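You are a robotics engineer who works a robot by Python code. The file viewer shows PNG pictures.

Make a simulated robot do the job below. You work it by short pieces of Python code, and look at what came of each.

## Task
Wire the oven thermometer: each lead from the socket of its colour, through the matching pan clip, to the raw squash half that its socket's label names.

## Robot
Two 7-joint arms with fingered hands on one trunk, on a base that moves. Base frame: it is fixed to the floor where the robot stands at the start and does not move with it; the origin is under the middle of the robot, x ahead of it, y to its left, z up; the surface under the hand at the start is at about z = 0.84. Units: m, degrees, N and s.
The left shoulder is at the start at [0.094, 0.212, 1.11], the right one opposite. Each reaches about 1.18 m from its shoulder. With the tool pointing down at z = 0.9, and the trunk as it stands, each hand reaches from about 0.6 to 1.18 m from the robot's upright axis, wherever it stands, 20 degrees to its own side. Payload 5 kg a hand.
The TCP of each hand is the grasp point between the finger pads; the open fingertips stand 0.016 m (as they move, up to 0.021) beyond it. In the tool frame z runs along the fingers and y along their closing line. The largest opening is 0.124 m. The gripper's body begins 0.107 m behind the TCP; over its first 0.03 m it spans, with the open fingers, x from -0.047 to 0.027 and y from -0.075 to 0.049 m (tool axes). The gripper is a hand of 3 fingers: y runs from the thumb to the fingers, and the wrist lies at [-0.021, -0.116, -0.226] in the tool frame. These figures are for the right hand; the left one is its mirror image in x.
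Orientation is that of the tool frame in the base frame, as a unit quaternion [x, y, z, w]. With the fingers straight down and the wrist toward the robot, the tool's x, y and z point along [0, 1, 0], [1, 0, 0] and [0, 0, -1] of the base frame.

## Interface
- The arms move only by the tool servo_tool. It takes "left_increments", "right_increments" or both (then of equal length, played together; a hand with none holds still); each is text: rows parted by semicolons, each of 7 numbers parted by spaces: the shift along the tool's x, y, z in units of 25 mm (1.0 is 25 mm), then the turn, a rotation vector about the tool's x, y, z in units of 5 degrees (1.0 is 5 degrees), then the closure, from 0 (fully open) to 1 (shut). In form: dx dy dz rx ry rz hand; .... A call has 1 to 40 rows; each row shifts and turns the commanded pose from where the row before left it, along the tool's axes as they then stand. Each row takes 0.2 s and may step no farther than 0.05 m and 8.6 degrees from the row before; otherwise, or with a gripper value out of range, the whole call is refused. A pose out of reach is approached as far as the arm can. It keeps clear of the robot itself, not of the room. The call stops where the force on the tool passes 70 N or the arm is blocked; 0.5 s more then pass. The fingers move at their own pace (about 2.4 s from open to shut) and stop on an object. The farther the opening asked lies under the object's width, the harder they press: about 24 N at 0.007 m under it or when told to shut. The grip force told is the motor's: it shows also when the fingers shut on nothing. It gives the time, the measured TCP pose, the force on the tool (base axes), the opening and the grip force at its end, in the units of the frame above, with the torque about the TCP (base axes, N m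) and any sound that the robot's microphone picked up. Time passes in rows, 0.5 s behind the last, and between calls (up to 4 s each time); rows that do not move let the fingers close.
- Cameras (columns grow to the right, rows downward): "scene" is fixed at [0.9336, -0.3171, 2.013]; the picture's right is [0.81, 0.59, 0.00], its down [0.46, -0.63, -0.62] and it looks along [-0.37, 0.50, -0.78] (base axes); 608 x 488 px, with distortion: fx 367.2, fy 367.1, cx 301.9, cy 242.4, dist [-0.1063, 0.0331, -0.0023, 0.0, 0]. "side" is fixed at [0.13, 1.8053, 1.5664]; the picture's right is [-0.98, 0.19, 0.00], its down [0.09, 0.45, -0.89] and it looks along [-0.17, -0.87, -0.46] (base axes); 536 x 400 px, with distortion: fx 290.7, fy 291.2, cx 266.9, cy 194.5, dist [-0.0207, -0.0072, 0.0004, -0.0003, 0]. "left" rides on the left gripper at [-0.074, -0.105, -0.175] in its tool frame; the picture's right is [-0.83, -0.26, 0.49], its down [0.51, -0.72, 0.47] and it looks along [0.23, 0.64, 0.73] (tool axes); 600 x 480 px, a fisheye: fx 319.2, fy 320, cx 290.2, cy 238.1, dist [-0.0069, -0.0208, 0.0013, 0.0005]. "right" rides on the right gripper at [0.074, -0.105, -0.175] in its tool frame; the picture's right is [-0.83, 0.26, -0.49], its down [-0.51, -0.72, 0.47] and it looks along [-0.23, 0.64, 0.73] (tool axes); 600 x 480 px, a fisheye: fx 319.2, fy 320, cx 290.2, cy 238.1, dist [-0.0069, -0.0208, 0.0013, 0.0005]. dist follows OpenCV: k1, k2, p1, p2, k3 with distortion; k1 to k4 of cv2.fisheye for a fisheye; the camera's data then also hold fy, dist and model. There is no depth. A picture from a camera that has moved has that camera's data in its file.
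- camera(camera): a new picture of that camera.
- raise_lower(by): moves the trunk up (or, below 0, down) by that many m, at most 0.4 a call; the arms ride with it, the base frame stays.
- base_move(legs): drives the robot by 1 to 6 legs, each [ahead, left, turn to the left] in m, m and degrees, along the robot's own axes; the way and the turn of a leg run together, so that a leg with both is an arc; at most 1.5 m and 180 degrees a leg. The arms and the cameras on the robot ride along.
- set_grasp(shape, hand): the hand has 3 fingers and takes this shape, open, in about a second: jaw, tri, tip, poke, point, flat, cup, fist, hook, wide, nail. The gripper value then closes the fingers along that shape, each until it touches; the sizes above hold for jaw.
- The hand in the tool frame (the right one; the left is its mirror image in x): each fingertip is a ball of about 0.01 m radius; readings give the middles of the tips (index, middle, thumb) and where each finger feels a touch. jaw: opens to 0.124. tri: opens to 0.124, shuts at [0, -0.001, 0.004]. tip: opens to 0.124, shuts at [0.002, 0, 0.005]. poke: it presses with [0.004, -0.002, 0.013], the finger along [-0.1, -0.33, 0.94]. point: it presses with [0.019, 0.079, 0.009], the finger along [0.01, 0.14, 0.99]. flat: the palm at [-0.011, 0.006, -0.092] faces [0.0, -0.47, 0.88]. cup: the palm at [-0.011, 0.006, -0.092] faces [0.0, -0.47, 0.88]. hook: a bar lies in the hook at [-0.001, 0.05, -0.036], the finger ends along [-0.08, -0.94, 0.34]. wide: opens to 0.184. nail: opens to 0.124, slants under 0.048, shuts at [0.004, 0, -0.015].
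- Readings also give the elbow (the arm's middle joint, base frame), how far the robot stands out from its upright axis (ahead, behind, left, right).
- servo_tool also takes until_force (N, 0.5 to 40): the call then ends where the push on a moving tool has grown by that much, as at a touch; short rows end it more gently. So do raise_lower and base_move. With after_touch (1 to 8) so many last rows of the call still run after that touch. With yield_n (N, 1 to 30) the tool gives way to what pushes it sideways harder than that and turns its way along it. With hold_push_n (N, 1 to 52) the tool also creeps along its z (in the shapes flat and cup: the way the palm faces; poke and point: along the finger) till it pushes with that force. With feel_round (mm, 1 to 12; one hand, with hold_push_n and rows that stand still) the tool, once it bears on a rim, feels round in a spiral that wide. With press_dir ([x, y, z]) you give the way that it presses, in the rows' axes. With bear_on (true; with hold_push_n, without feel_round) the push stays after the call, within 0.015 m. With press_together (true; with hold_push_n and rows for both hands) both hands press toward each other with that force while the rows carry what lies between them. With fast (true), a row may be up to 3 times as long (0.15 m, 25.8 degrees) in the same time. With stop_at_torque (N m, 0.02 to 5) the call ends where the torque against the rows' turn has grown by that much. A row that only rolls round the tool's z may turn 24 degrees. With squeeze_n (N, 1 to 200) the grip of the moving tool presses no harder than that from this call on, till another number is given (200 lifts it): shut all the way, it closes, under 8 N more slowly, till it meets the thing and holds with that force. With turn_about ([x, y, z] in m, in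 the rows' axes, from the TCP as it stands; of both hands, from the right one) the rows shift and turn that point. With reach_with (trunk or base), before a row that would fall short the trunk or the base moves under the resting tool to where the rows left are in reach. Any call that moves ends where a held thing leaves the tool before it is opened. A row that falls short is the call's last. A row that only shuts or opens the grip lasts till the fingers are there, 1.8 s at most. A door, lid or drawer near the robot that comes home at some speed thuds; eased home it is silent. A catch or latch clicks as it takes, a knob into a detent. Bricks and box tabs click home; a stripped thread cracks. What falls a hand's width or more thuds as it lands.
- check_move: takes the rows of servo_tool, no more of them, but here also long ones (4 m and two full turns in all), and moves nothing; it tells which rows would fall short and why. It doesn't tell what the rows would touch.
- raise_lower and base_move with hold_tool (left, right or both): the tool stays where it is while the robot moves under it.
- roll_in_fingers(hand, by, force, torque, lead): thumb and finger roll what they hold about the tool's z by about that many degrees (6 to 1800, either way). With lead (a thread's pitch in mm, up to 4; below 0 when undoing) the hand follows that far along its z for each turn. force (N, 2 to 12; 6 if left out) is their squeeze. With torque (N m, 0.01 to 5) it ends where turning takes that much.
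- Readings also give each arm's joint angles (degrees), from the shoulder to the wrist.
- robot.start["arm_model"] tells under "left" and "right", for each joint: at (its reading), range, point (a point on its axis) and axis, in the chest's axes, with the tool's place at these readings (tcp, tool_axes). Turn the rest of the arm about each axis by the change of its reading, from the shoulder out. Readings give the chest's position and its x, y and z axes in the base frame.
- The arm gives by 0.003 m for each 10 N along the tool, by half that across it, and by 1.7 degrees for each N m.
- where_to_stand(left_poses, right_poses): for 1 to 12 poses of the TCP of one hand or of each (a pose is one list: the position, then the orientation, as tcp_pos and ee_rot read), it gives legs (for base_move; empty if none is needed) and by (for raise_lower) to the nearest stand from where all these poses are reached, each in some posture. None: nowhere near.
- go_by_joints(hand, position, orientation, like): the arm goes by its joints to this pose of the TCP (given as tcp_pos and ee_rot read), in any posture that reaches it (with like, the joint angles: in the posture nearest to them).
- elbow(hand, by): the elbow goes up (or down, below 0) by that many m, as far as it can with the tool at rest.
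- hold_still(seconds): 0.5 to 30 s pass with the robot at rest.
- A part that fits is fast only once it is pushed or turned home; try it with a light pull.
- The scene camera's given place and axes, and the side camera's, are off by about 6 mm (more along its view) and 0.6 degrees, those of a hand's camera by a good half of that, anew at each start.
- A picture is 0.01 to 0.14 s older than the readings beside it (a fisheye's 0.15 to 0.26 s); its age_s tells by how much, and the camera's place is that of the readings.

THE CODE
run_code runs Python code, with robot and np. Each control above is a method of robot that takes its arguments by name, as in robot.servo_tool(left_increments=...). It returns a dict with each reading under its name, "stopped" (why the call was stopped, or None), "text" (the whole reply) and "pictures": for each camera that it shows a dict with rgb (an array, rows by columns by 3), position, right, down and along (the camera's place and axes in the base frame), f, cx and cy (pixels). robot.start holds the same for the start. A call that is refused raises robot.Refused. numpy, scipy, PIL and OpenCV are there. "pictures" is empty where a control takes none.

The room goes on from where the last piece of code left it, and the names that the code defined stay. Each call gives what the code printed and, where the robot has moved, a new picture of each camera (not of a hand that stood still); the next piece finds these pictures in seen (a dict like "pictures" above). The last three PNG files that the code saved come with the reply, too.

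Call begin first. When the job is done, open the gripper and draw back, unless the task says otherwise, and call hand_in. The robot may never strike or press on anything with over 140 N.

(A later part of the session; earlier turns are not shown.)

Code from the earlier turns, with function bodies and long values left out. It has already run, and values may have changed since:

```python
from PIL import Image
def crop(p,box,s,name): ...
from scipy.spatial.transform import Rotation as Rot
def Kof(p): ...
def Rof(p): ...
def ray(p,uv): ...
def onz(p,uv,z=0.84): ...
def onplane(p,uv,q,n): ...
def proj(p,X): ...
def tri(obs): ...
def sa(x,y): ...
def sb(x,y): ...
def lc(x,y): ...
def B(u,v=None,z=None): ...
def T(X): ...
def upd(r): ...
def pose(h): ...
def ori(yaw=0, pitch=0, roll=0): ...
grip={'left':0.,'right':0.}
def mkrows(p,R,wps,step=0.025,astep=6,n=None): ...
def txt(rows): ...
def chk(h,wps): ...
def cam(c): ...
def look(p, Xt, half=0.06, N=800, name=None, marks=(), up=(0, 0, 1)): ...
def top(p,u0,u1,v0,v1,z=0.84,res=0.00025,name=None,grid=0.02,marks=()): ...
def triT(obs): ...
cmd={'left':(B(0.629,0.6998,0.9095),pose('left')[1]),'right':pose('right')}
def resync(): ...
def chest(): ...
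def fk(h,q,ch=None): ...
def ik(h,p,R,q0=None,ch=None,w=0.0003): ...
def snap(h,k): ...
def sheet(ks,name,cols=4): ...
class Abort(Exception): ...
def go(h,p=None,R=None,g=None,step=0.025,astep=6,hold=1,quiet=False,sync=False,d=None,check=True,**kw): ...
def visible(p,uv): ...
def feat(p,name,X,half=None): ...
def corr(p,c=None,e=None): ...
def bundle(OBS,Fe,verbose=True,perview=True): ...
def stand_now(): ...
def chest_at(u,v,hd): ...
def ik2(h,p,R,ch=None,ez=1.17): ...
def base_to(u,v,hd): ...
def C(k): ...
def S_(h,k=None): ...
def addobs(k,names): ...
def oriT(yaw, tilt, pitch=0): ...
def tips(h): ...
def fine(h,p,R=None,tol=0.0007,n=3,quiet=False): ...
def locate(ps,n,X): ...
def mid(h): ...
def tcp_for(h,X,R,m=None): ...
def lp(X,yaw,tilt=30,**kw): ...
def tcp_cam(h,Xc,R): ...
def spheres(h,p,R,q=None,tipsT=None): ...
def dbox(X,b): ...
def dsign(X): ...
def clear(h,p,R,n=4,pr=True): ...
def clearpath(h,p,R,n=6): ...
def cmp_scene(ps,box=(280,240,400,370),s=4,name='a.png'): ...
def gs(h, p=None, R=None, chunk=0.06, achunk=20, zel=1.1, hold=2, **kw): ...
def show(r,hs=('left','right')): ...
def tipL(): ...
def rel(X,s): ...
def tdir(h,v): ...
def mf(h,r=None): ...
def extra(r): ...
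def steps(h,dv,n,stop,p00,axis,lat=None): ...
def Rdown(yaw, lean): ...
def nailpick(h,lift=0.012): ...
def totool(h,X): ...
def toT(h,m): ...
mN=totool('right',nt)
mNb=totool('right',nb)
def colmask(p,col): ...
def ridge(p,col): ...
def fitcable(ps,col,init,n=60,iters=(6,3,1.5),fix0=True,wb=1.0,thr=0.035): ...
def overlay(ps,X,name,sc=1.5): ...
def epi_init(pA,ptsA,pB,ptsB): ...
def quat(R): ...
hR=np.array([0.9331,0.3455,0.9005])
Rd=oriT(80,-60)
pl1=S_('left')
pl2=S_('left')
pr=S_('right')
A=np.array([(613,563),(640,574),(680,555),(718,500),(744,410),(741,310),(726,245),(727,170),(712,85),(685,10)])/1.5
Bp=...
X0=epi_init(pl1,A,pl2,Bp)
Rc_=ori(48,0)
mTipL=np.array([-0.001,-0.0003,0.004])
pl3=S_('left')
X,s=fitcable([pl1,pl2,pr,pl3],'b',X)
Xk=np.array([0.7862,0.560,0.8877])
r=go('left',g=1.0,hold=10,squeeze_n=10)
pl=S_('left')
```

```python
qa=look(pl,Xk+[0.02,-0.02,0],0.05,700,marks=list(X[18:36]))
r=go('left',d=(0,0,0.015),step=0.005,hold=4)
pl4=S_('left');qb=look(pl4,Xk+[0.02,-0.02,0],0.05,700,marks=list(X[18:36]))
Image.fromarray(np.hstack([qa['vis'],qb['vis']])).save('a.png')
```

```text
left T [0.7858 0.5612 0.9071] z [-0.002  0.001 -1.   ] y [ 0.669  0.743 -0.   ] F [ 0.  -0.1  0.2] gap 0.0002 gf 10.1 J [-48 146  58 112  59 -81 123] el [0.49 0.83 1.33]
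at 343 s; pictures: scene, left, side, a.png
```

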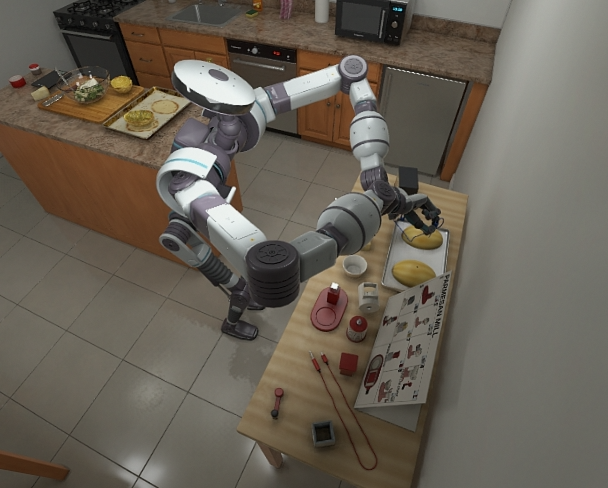

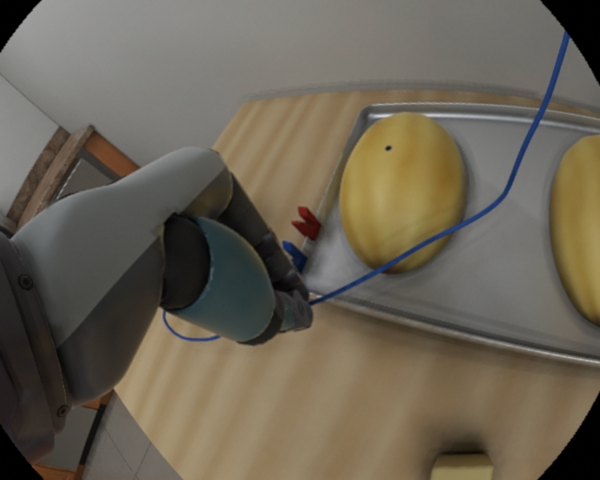

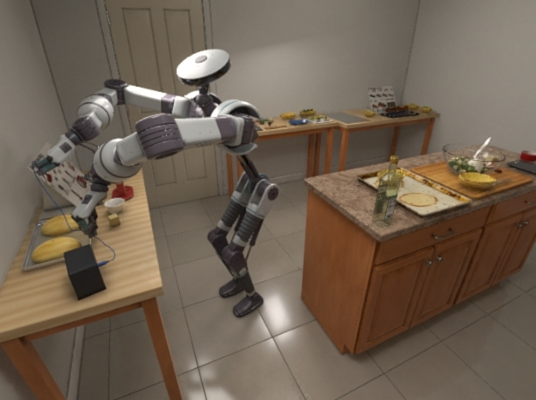

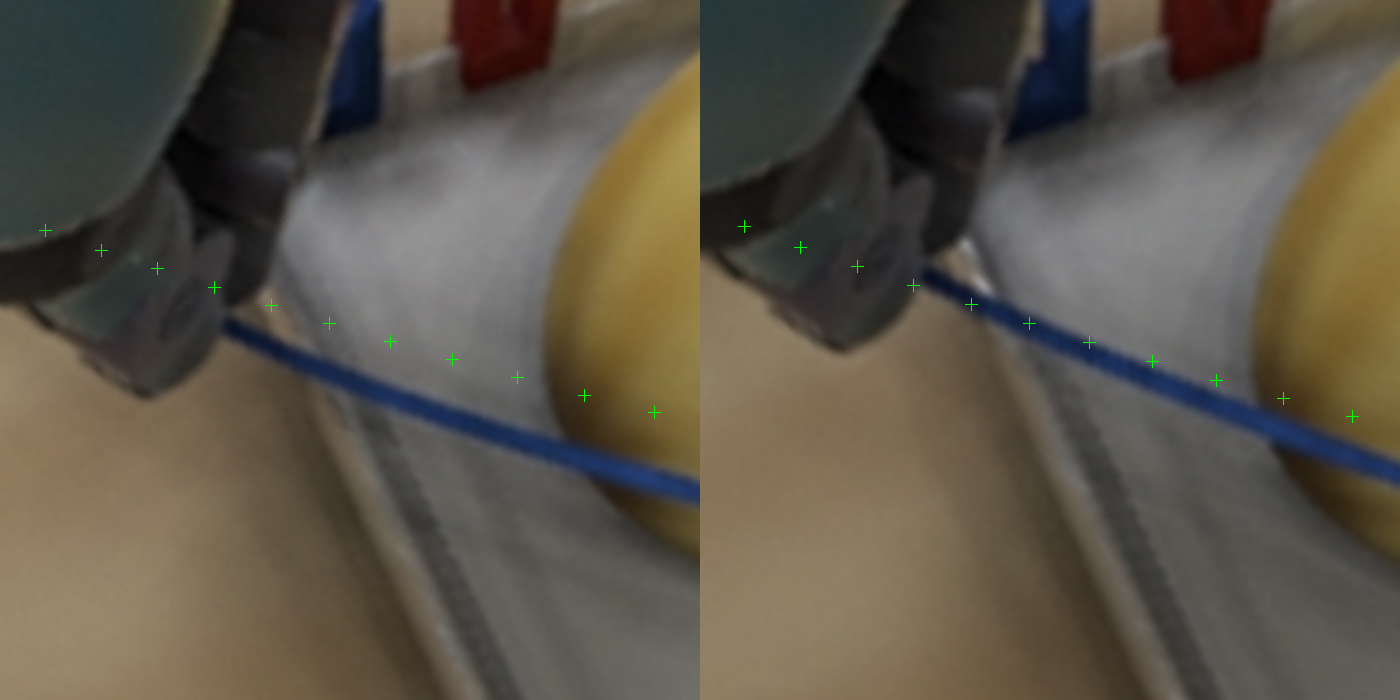

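```python
mK=np.array([-0.002,0.0,0.006])
def go2(tl,tr,step=0.012,astep=4,hold=2,**kw):
    # both hands together; tl,tr=(p,R)
    n=1
    for h,(p,R) in(('left',tl),('right',tr)):
        n=max(n,int(np.ceil(np.linalg.norm(B(p)-cmd[h][0])/step)),int(np.ceil(np.degrees(Rot.from_matrix(cmd[h][1].T@R).magnitude())/astep)))
    rows={h:mkrows(cmd[h][0],cmd[h][1],[(B(p),R,grip[h])],n=n)+[[0]*6+[grip[h]]]*hold for h,(p,R) in(('left',tl),('right',tr))}
    assert n+hold<=40,n
    c=robot.check_move(left_increments=txt(rows['left']),right_increments=txt(rows['right']))
    if 'every row is in reach' not in c['text'] or 'fall short' in c['text']: raise Abort(c['text'])
    r=upd(robot.servo_tool(left_increments=txt(rows['left']),right_increments=txt(rows['right']),**kw))
    cmd['left']=(B(tl[0]),tl[1]);cmd['right']=(B(tr[0]),tr[1]);show(r)
    if r['stopped'] or any('out of reach' in k for k in r): resync();raise Abort('stopped')
    return r
R1=ori(28,0);R2=ori(4,0)
go2((tcp_for('left',(0.80,0.60,0.915),R1,mK),R1),(tcp_for('right',hR+[0,0,0.11],Rd,mN),Rd))
go2((tcp_for('left',(0.825,0.635,0.91),R2,mK),R2),(tcp_for('right',hR+[0,0,0.05],Rd,mN),Rd),hold=5)
pl=S_('left');pr=S_('right');cB=np.array([0.8265,0.608,0.875])
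Image.fromarray(np.hstack([look(p,cB+[0,-0.01,0.01],0.06,750,marks=[cB,cB+[0,0,0.03]])['vis'] for p in(pl,pr)])).save('a.png')
```

```text
left T [0.7995 0.6011 0.9216] z [ 0.004  0.002 -1.   ] y [0.883 0.469 0.004] F [ 0.2 -0.1 -0.2] gap 0.0002 gf 10.1 J [-45 138  55 114  53 -66 102] el [0.43 0.88 1.33] 
right T [0.9475 0.3489 1.0632] z [ 0.855 -0.156 -0.495] y [ 0.179  0.984 -0.001] F [-0.2  0.1 -0.2] gap 0.0044 gf 10.8 J [ 130   45 -112  114   22  -44   17] el [ 0.62 -0.14  1.31] [[0.0051, 0.0044, -0.0112], None, [0.0052, -0.0079, -0.0107]]
left T [0.8246 0.6373 0.9158] z [-0.002 -0.001 -1.   ] y [ 0.997  0.071 -0.002] F [-0.1  0.   0.1] gap 0.0002 gf 10.2 J [-45 134  51 107  55 -44  74] el [0.4  0.9  1.34] 
right T [0.9468 0.3505 1.0035] z [ 0.855 -0.153 -0.495] y [ 0.176  0.984 -0.   ] F [ 0.2 -0.  -0.3] gap 0.0043 gf 10.9 J [ 122   44 -111  112   12  -44   21] el [ 0.62 -0.13  1.27] [[0.0046, 0.0033, -0.0111], None, [0.0038, -0.0087, -0.0112]]
at 348 s; pictures: scene, right, left, side, a.png
```

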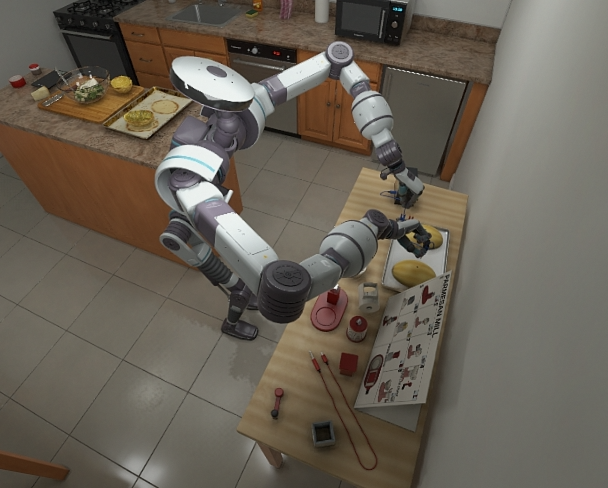

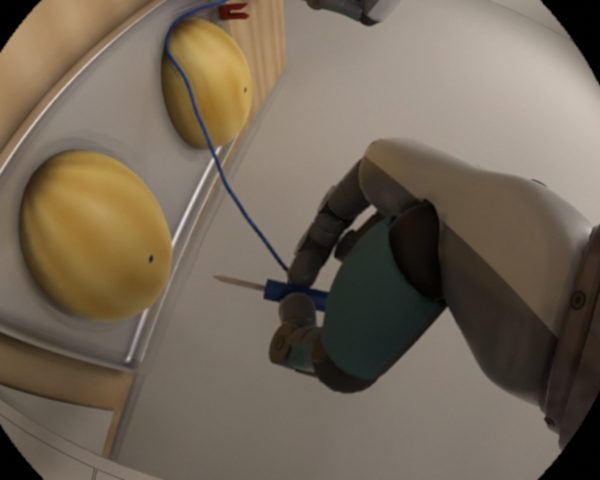

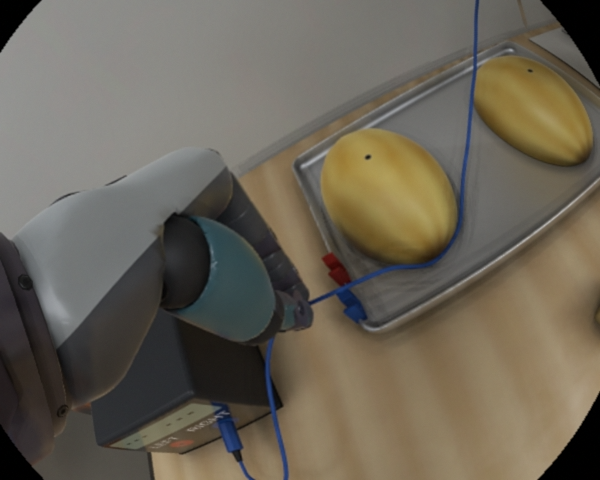

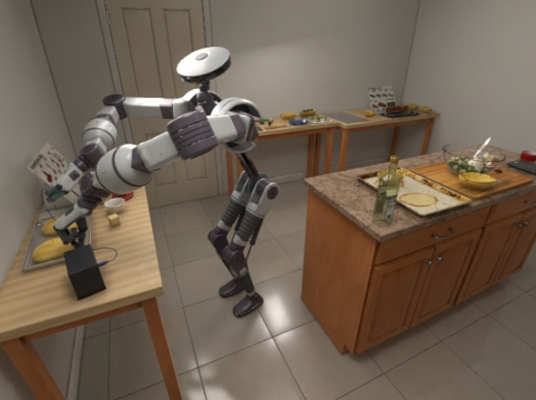

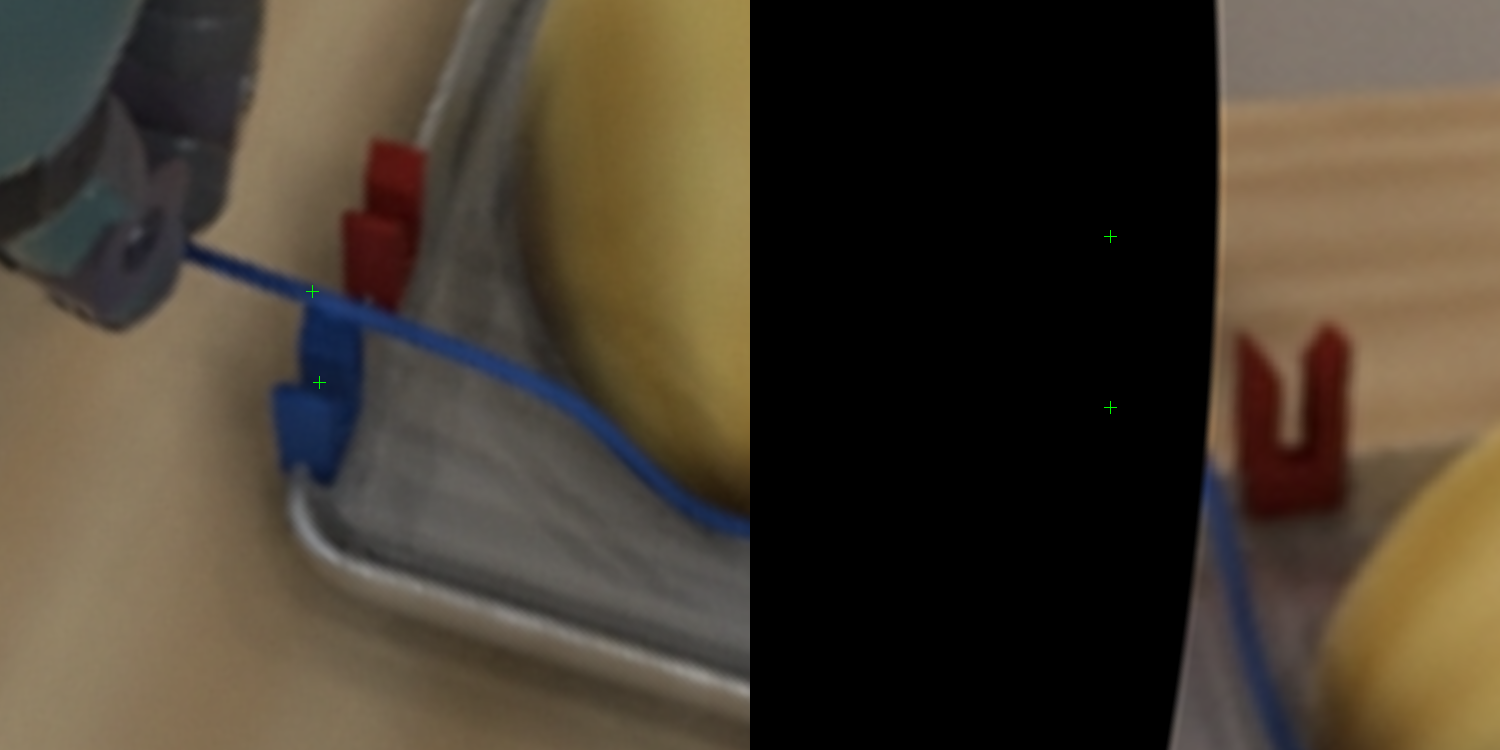

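```python
Rd2=oriT(95,-60)
clear('right',tcp_for('right',hR+[0,0,0.05],Rd2,mN),Rd2)
go('right',tcp_for('right',hR+[0,0,0.05],Rd2,mN),Rd2,astep=3)
go('left',d=(0,-0.002,-0.012),step=0.004,hold=4)
def clipviews(c,name='a.png',half=0.045):
    global pl,pr
    pl=S_('left');pr=S_('right')
    qq=[look(p,c+[0,0,0.005],half,750,marks=[c]) for p in(pl,pr)]
    Image.fromarray(np.hstack([q['vis'] for q in qq])).save(name);return qq
qq=clipviews(cB)
```

```text
right [0.946 0.353 1.003] J [ 125   47 -115  109   12  -24   15] ik 0.000 [('housing', 0.069, 'hand11'), ('sign', 0.082, 'hand4'), ('sqR', 0.088, 'hand0'), ('post', 0.116, 'hand11')]
right T [0.9456 0.3536 1.0044] z [ 0.87   0.074 -0.487] y [-0.086  0.996 -0.004] F [-0.3 -0.7  0.3] gap 0.0043 gf 10.6 J [ 124   48 -114  110   13  -25   14] el [ 0.6  -0.16  1.28] [[0.0044, 0.0037, -0.0098], None, [0.0034, -0.008, -0.0117]]
left T [0.825  0.6345 0.9038] z [-0.001  0.002 -1.   ] y [ 0.997  0.071 -0.001] F [ 0.2 -0.2  0. ] gap 0.0002 gf 9.7 J [-45 134  51 107  54 -44  75] el [0.41 0.9  1.33]
at 351 s; pictures: scene, right, left, side, a.png
```

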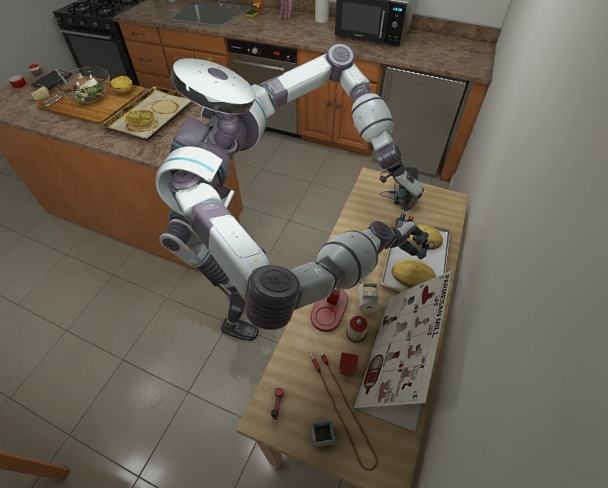

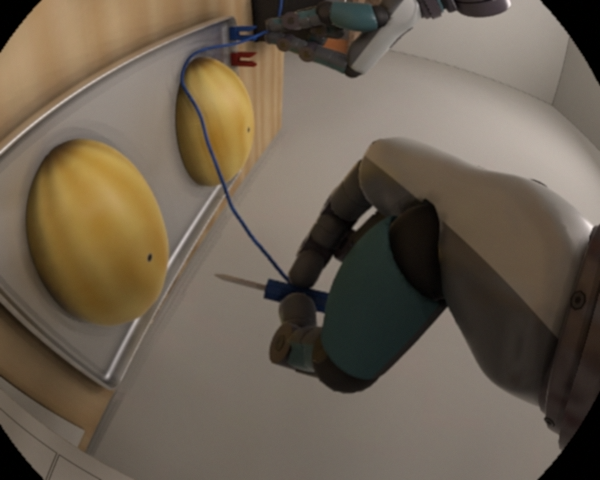

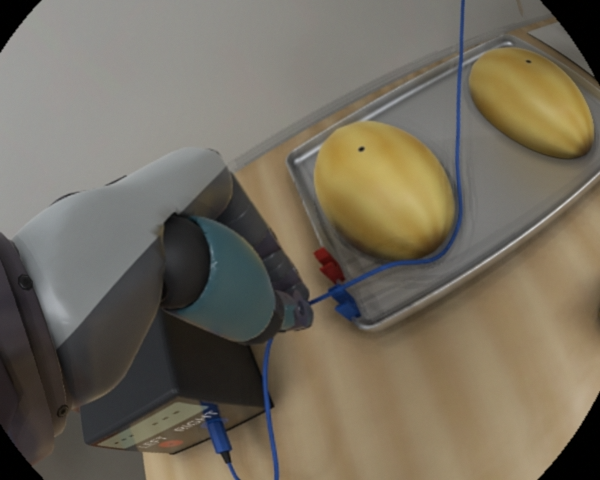

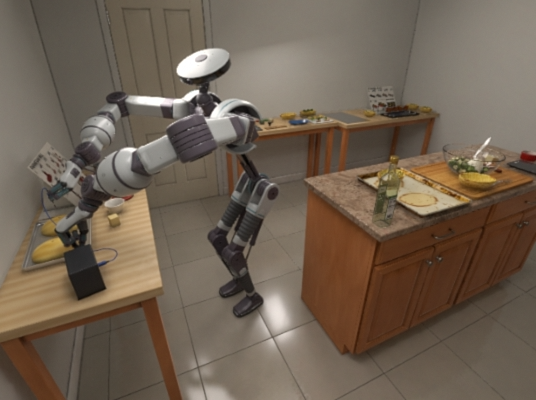

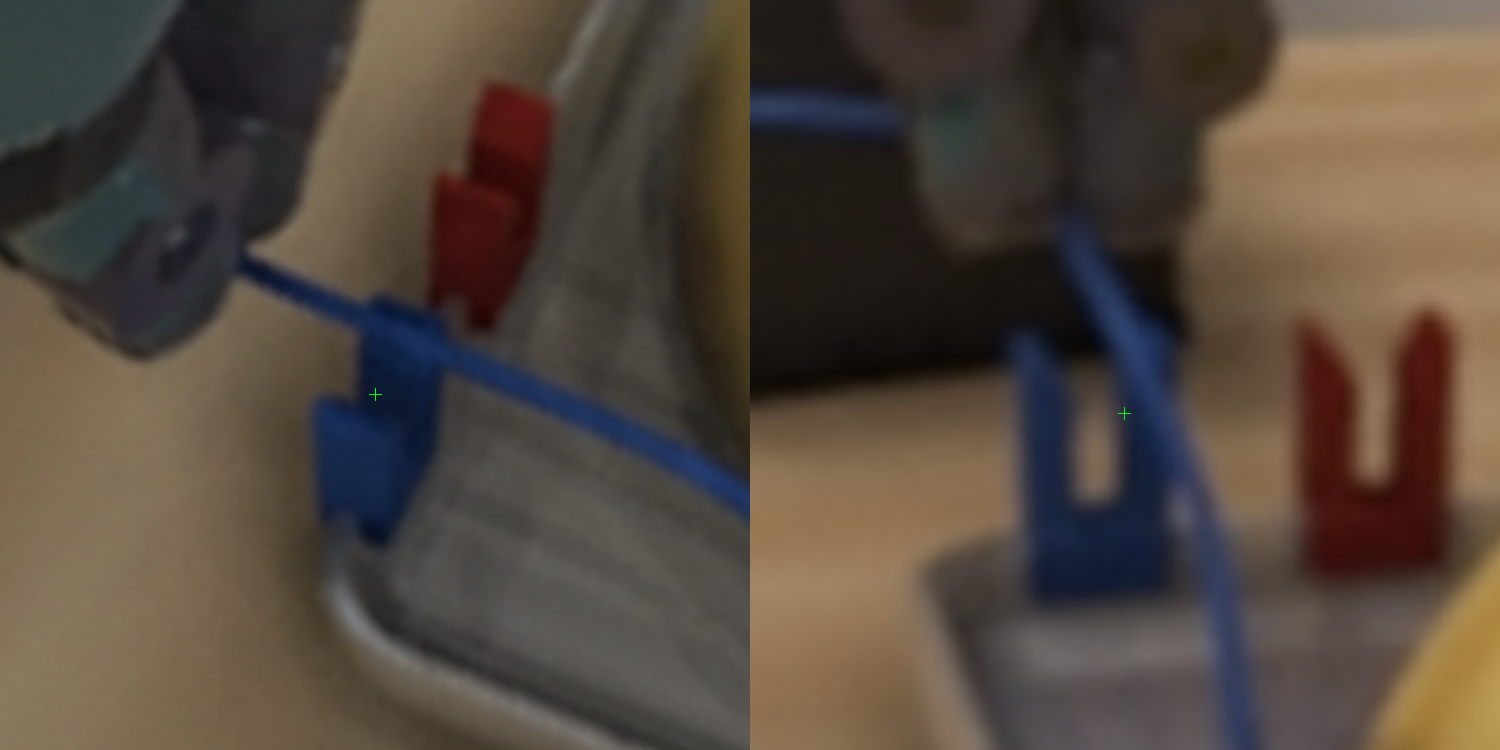

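```python
go('left',d=(-0.003,-0.002,-0.006),step=0.002,hold=2)
go('left',d=(0,0,-0.010),step=0.002,hold=3,until_force=4)
qa=clipviews(cB,'b.png')
go('left',d=(0,0,-0.015),step=0.002,hold=3,until_force=4)
qq=clipviews(cB)
```

```text
left T [0.8231 0.6335 0.8984] z [-0.001  0.002 -1.   ] y [ 0.997  0.072 -0.001] F [ 0.2  0.2 -0. ] gap 0.0002 gf 10.3 J [-45 134  51 108  53 -44  76] el [0.41 0.9  1.33] 
left T [0.8233 0.6323 0.8879] z [-0.001  0.002 -1.   ] y [ 0.997  0.072 -0.001] F [ 0.2  0.2 -0.1] gap 0.0002 gf 9.9 J [-46 134  51 107  52 -44  77] el [0.41 0.9  1.32] 
left T [0.8228 0.633  0.8731] z [-0.001  0.002 -1.   ] y [ 0.997  0.072 -0.001] F [ 0.1 -0.2 -0.1] gap 0.0002 gf 9.7 J [-48 134  51 107  50 -43  78] el [0.41 0.9  1.32]
at 356 s; pictures: scene, left, side, b.png, a.png
```

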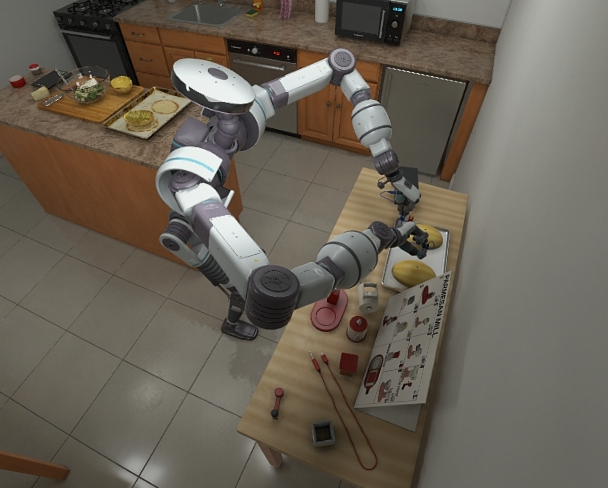

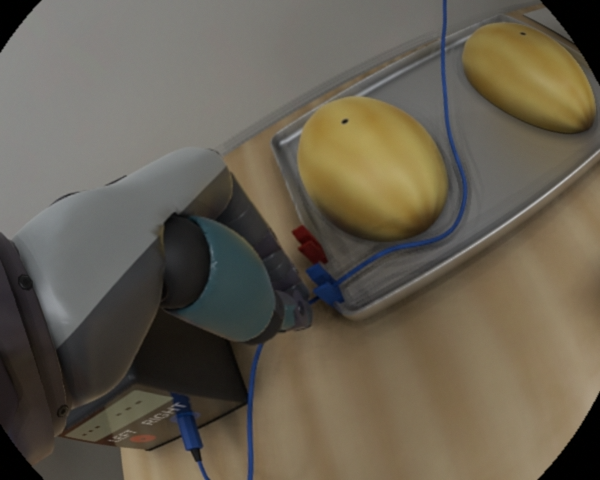

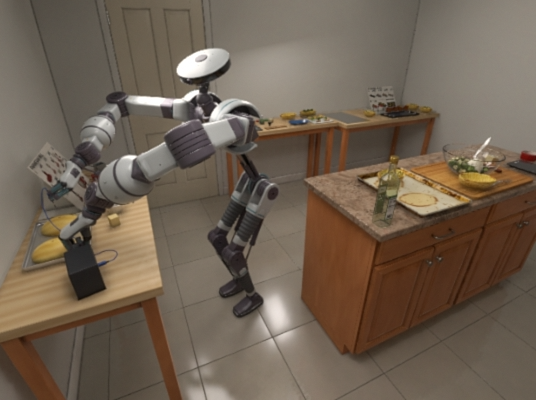

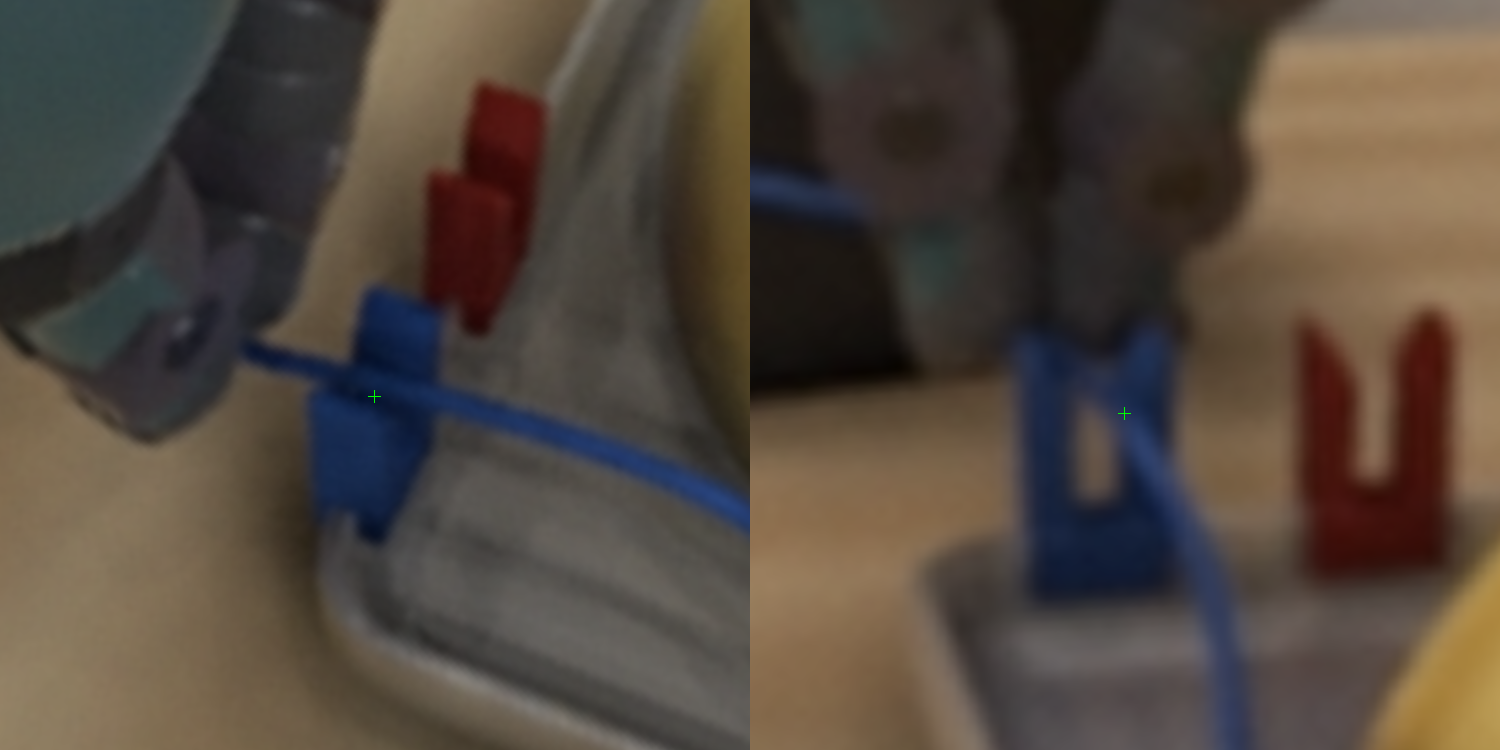

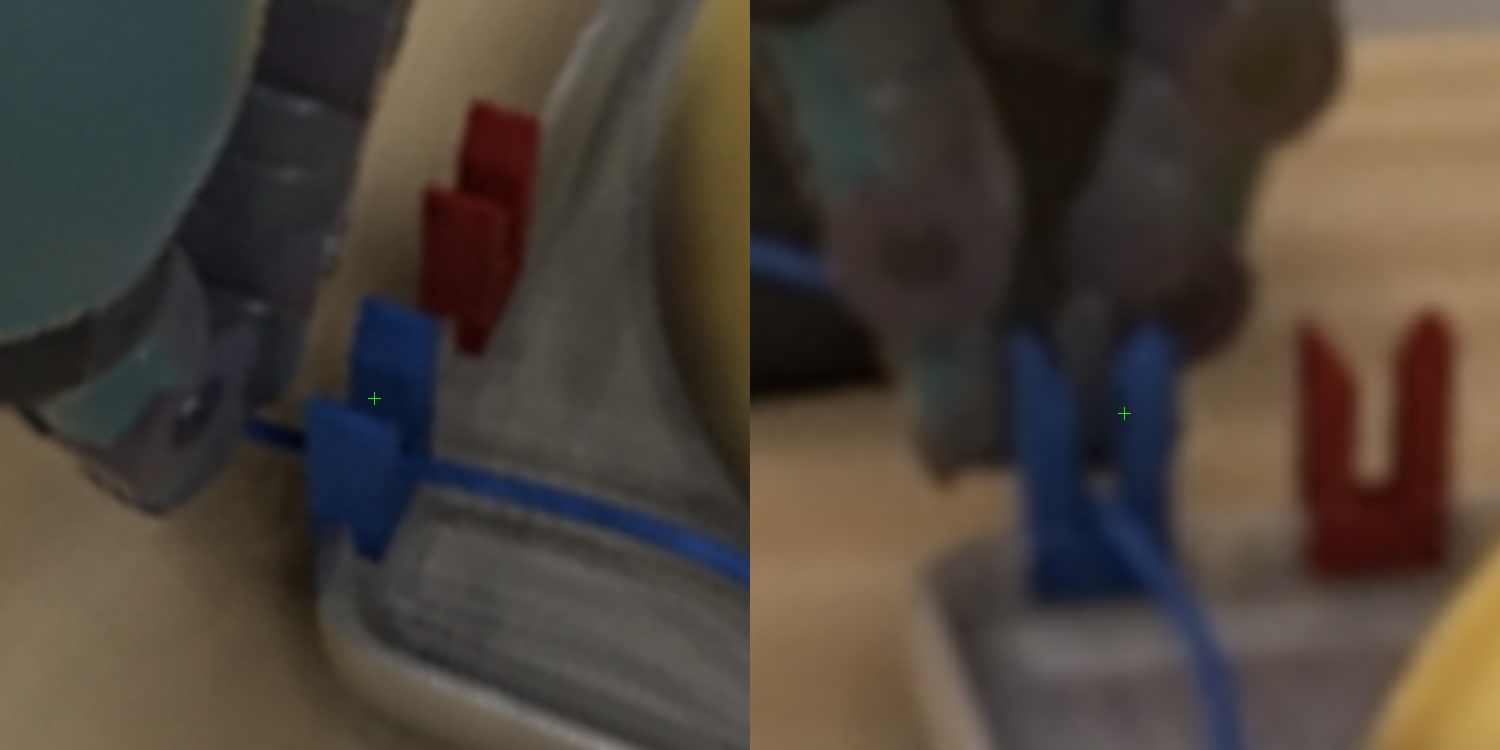

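```python
go('left',d=(0,0,-0.003),step=0.001,hold=2)
Rd=oriT(80,-60)
clear('right',tcp_for('right',hR+[0,0,-0.033],Rd,mN),Rd)
gs('right',tcp_for('right',hR+[0,0,0.05],Rd,mN),Rd,astep=3)
gs('right',tcp_for('right',hR+[0,0,0.012],Rd,mN),Rd,step=0.008,hold=5)
def needleviews(hole,half=0.035,name='a.png'):
    global pl,pr
    pl=S_('left');pr=S_('right')
    qq=[look(p,hole+[0,0,0.022],half,750,marks=[hole,toT('right',mN),toT('right',mNb)]) for p in(pl,pr)]
    Image.fromarray(np.hstack([q['vis'] for q in qq])).save(name);return qq
qq=needleviews(hR);print(toT('right',mN),toT('right',mNb))
```

```text
left T [0.8232 0.6335 0.8697] z [-0.002 -0.001 -1.   ] y [ 0.997  0.072 -0.002] F [-0.1  0.4  0.3] gap 0.0002 gf 9.7 J [-48 134  51 107  50 -43  78] el [0.41 0.9  1.31] 
right [0.947 0.35  0.92 ] J [ 114   43 -110  109    3  -43   24] ik 0.000 [('sqR', 0.005, 'hand0'), ('bowl', 0.034, 'hand11'), ('pan', 0.044, 'hand0'), ('housing', 0.063, 'hand11')]
right T [0.9472 0.3495 1.0034] z [ 0.855 -0.148 -0.498] y [ 0.17   0.985 -0.001] F [-0.2 -0.1 -0.2] gap 0.0043 gf 10.9 J [ 123   44 -112  112   13  -44   20] el [ 0.62 -0.13  1.27] [[0.0036, 0.0034, -0.0097], None, [0.0034, -0.0087, -0.0127]]
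right T [0.9486 0.3502 0.9661] z [ 0.855 -0.146 -0.498] y [ 0.168  0.986 -0.001] F [-0.1  0.1 -0. ] gap 0.0043 gf 10.3 J [ 119   44 -111  110    8  -44   22] el [ 0.62 -0.13  1.24] [[0.0035, 0.0038, -0.0094], None, [0.0029, -0.0093, -0.0109]]
[0.9345 0.3457 0.9136] [0.9349 0.3482 0.9477]
at 361 s; pictures: scene, right, side, a.png
```

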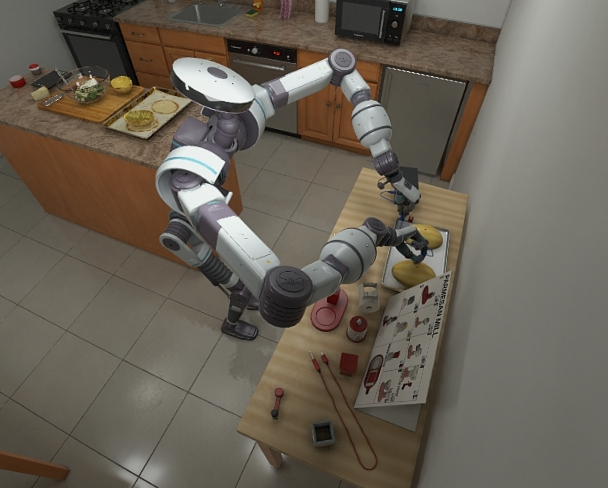

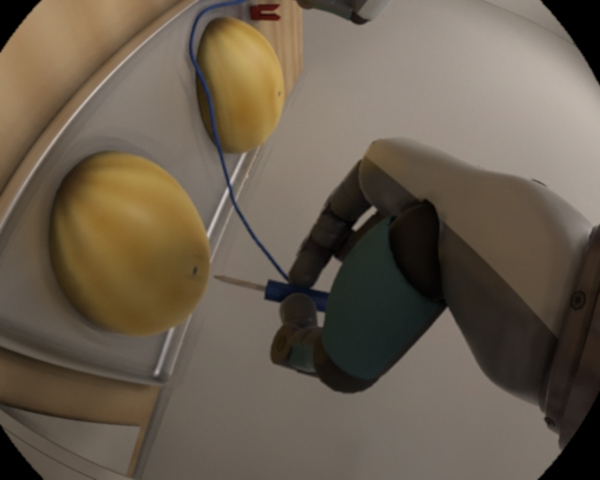

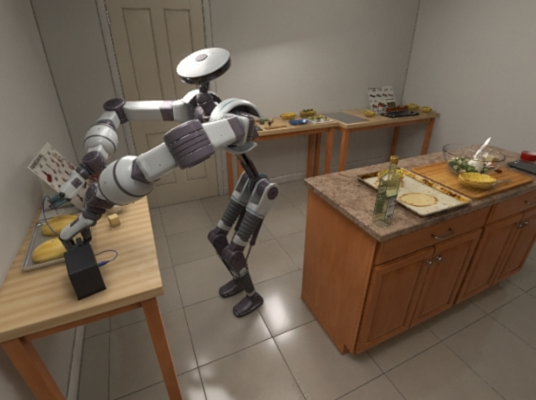

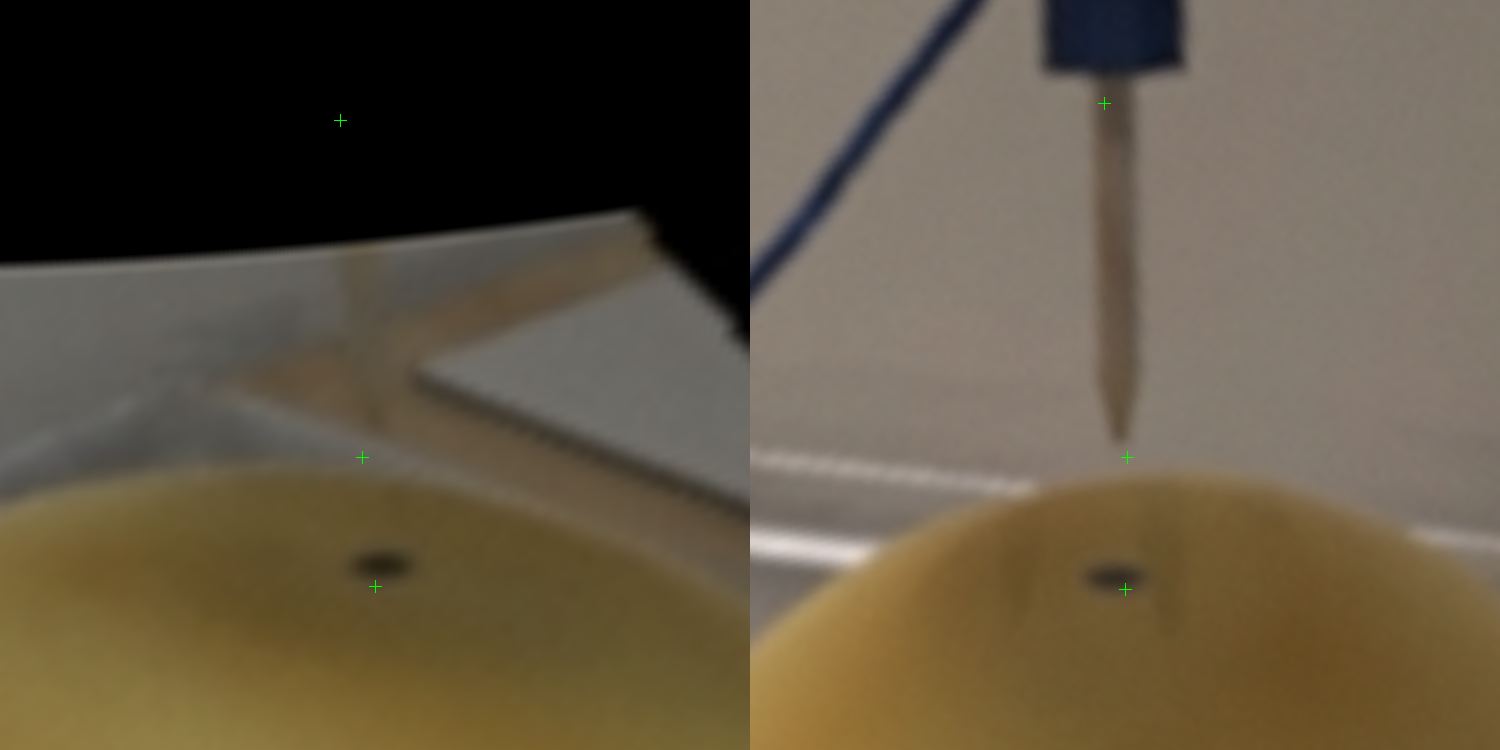

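```python
tp,e=triT([(qq[0],(374,432)),(qq[1],(370,443))]);hl,e2=triT([(qq[0],(381,565)),(qq[1],(365,578))]);up,e3=triT([(qq[0],(362,250)),(qq[1],(366,250))])
print(tp,e,hl,e2,up,e3,'dir',(tp-up)/np.linalg.norm(tp-up))
dd=hl-tp;print(dd)
go('right',d=(dd[0],dd[1],-0.008),step=0.003,hold=4)
qa=needleviews(hR,name='b.png')
pz=T(pose('right')[0])
r=go('right',d=(0,0,-0.022),step=0.001,until_force=3,hold=2);print(T(pose('right')[0])-pz)
qq=needleviews(hR)
```

```text
[0.9328 0.3457 0.9162] [0.0005, 0.0005] [0.9317 0.3458 0.9027] [0.0005, 0.0005] [0.9337 0.3465 0.9347] [0.0003, 0.0003] dir [-0.0474 -0.0411 -0.998 ]
[-0.0011  0.0001 -0.0135]
right T [0.9466 0.3503 0.9579] z [ 0.855 -0.146 -0.498] y [ 0.168  0.986 -0.001] F [ 0.  -0.1 -0.2] gap 0.0043 gf 10.7 J [ 118   44 -111  110    7  -44   23] el [ 0.62 -0.13  1.24] [[0.0043, 0.0042, -0.0098], None, [0.0027, -0.0093, -0.0109]]
   (resync; err 0.0070 0.4)
right T [0.9466 0.3491 0.9419] z [ 0.855 -0.146 -0.498] y [ 0.168  0.986 -0.001] F [-1.7 -1.5  1.3] gap 0.0044 gf 10.5 J [ 115   44 -110  110    5  -44   23] el [ 0.62 -0.13  1.23] [[0.0048, 0.0041, -0.0098], None, [0.004, -0.0086, -0.0108]]
  stopped: stopped in row 19 (right hand): the force on the tool changed by as much as was asked; the commanded pose now lies on the row's line, as far along as the tool got {} t 366.9
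[ 0.     -0.0012 -0.016 ]
at 367 s; pictures: scene, right, side, b.png, a.png
```

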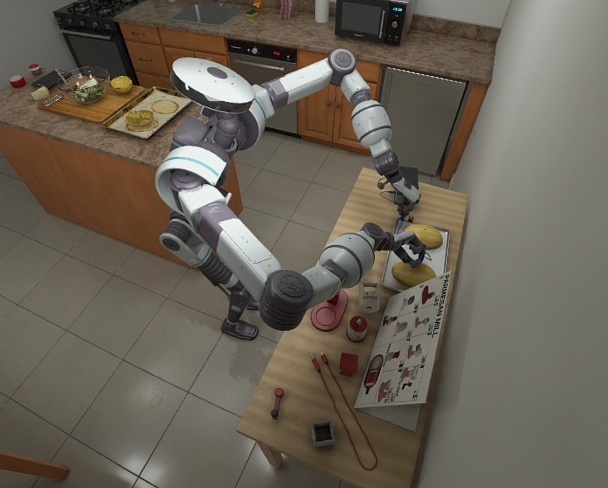

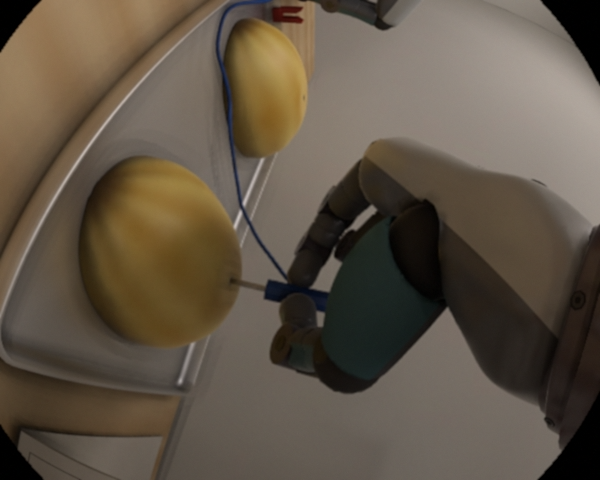

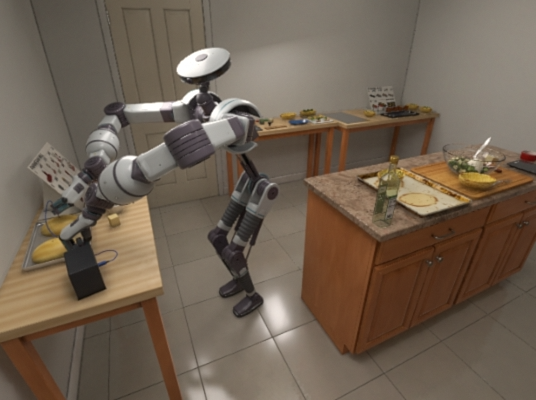

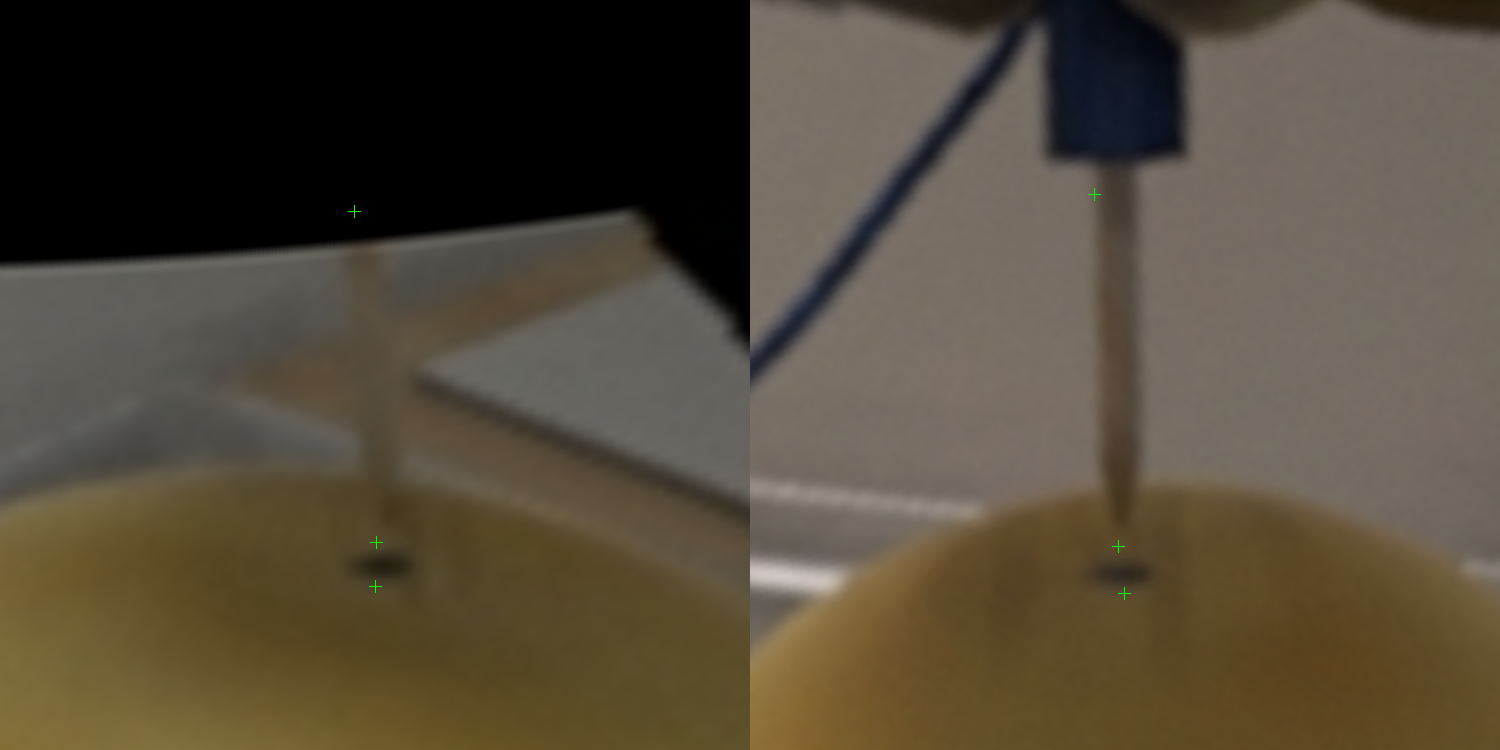

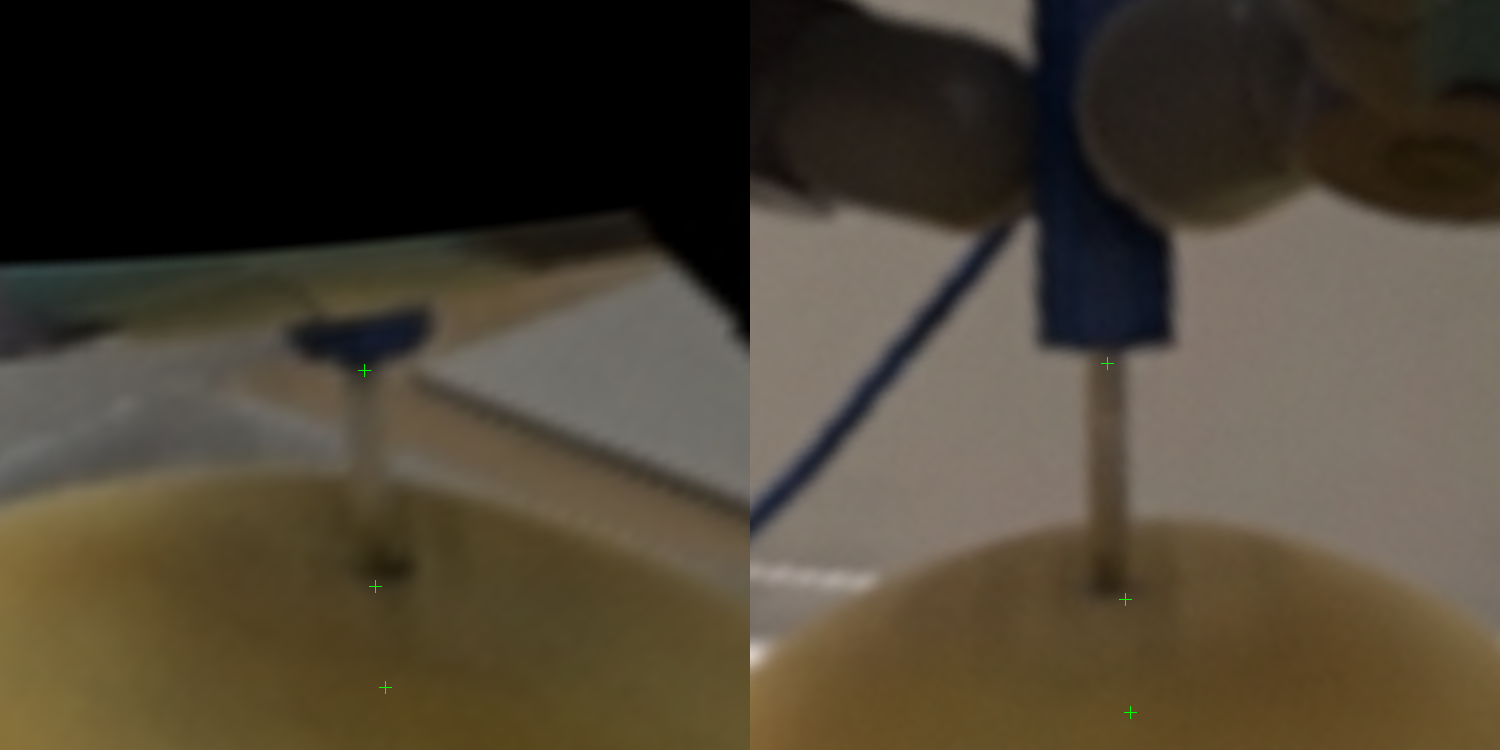

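```python
def push(h,axis,n,st,fmax,k=0.00025):
    p00=T(pose(h)[0]);axis=np.array(axis,float)
    for i in range(n):
        F=mf(h);Fl=F-axis*(F@axis);Fl=Fl*(np.linalg.norm(Fl)>0.7)
        r=go(h,d=axis*st+np.clip(Fl*k,-0.0008,0.0008),hold=3,quiet=True);F=mf(h);d=T(pose(h)[0])-p00
        print(i,'d',d,'F',F.round(1),'gap',r[h+'_finger_gap'],r[h+'_grasp_force'],extra(r))
        if -F@axis>fmax or 'heard' in r: break
    return r
push('right',(0,0,-1),9,0.0015,6)
qq=needleviews(hR)
```

```text
0 d [-0.0014  0.0001 -0.0005] F [-1.  -1.   2.8] gap 0.0044 24.2 {}
1 d [-0.0013 -0.0002 -0.0008] F [-0.9 -1.   6.3] gap 0.0043 24.2 {}
at 369 s; pictures: scene, side, a.png
```

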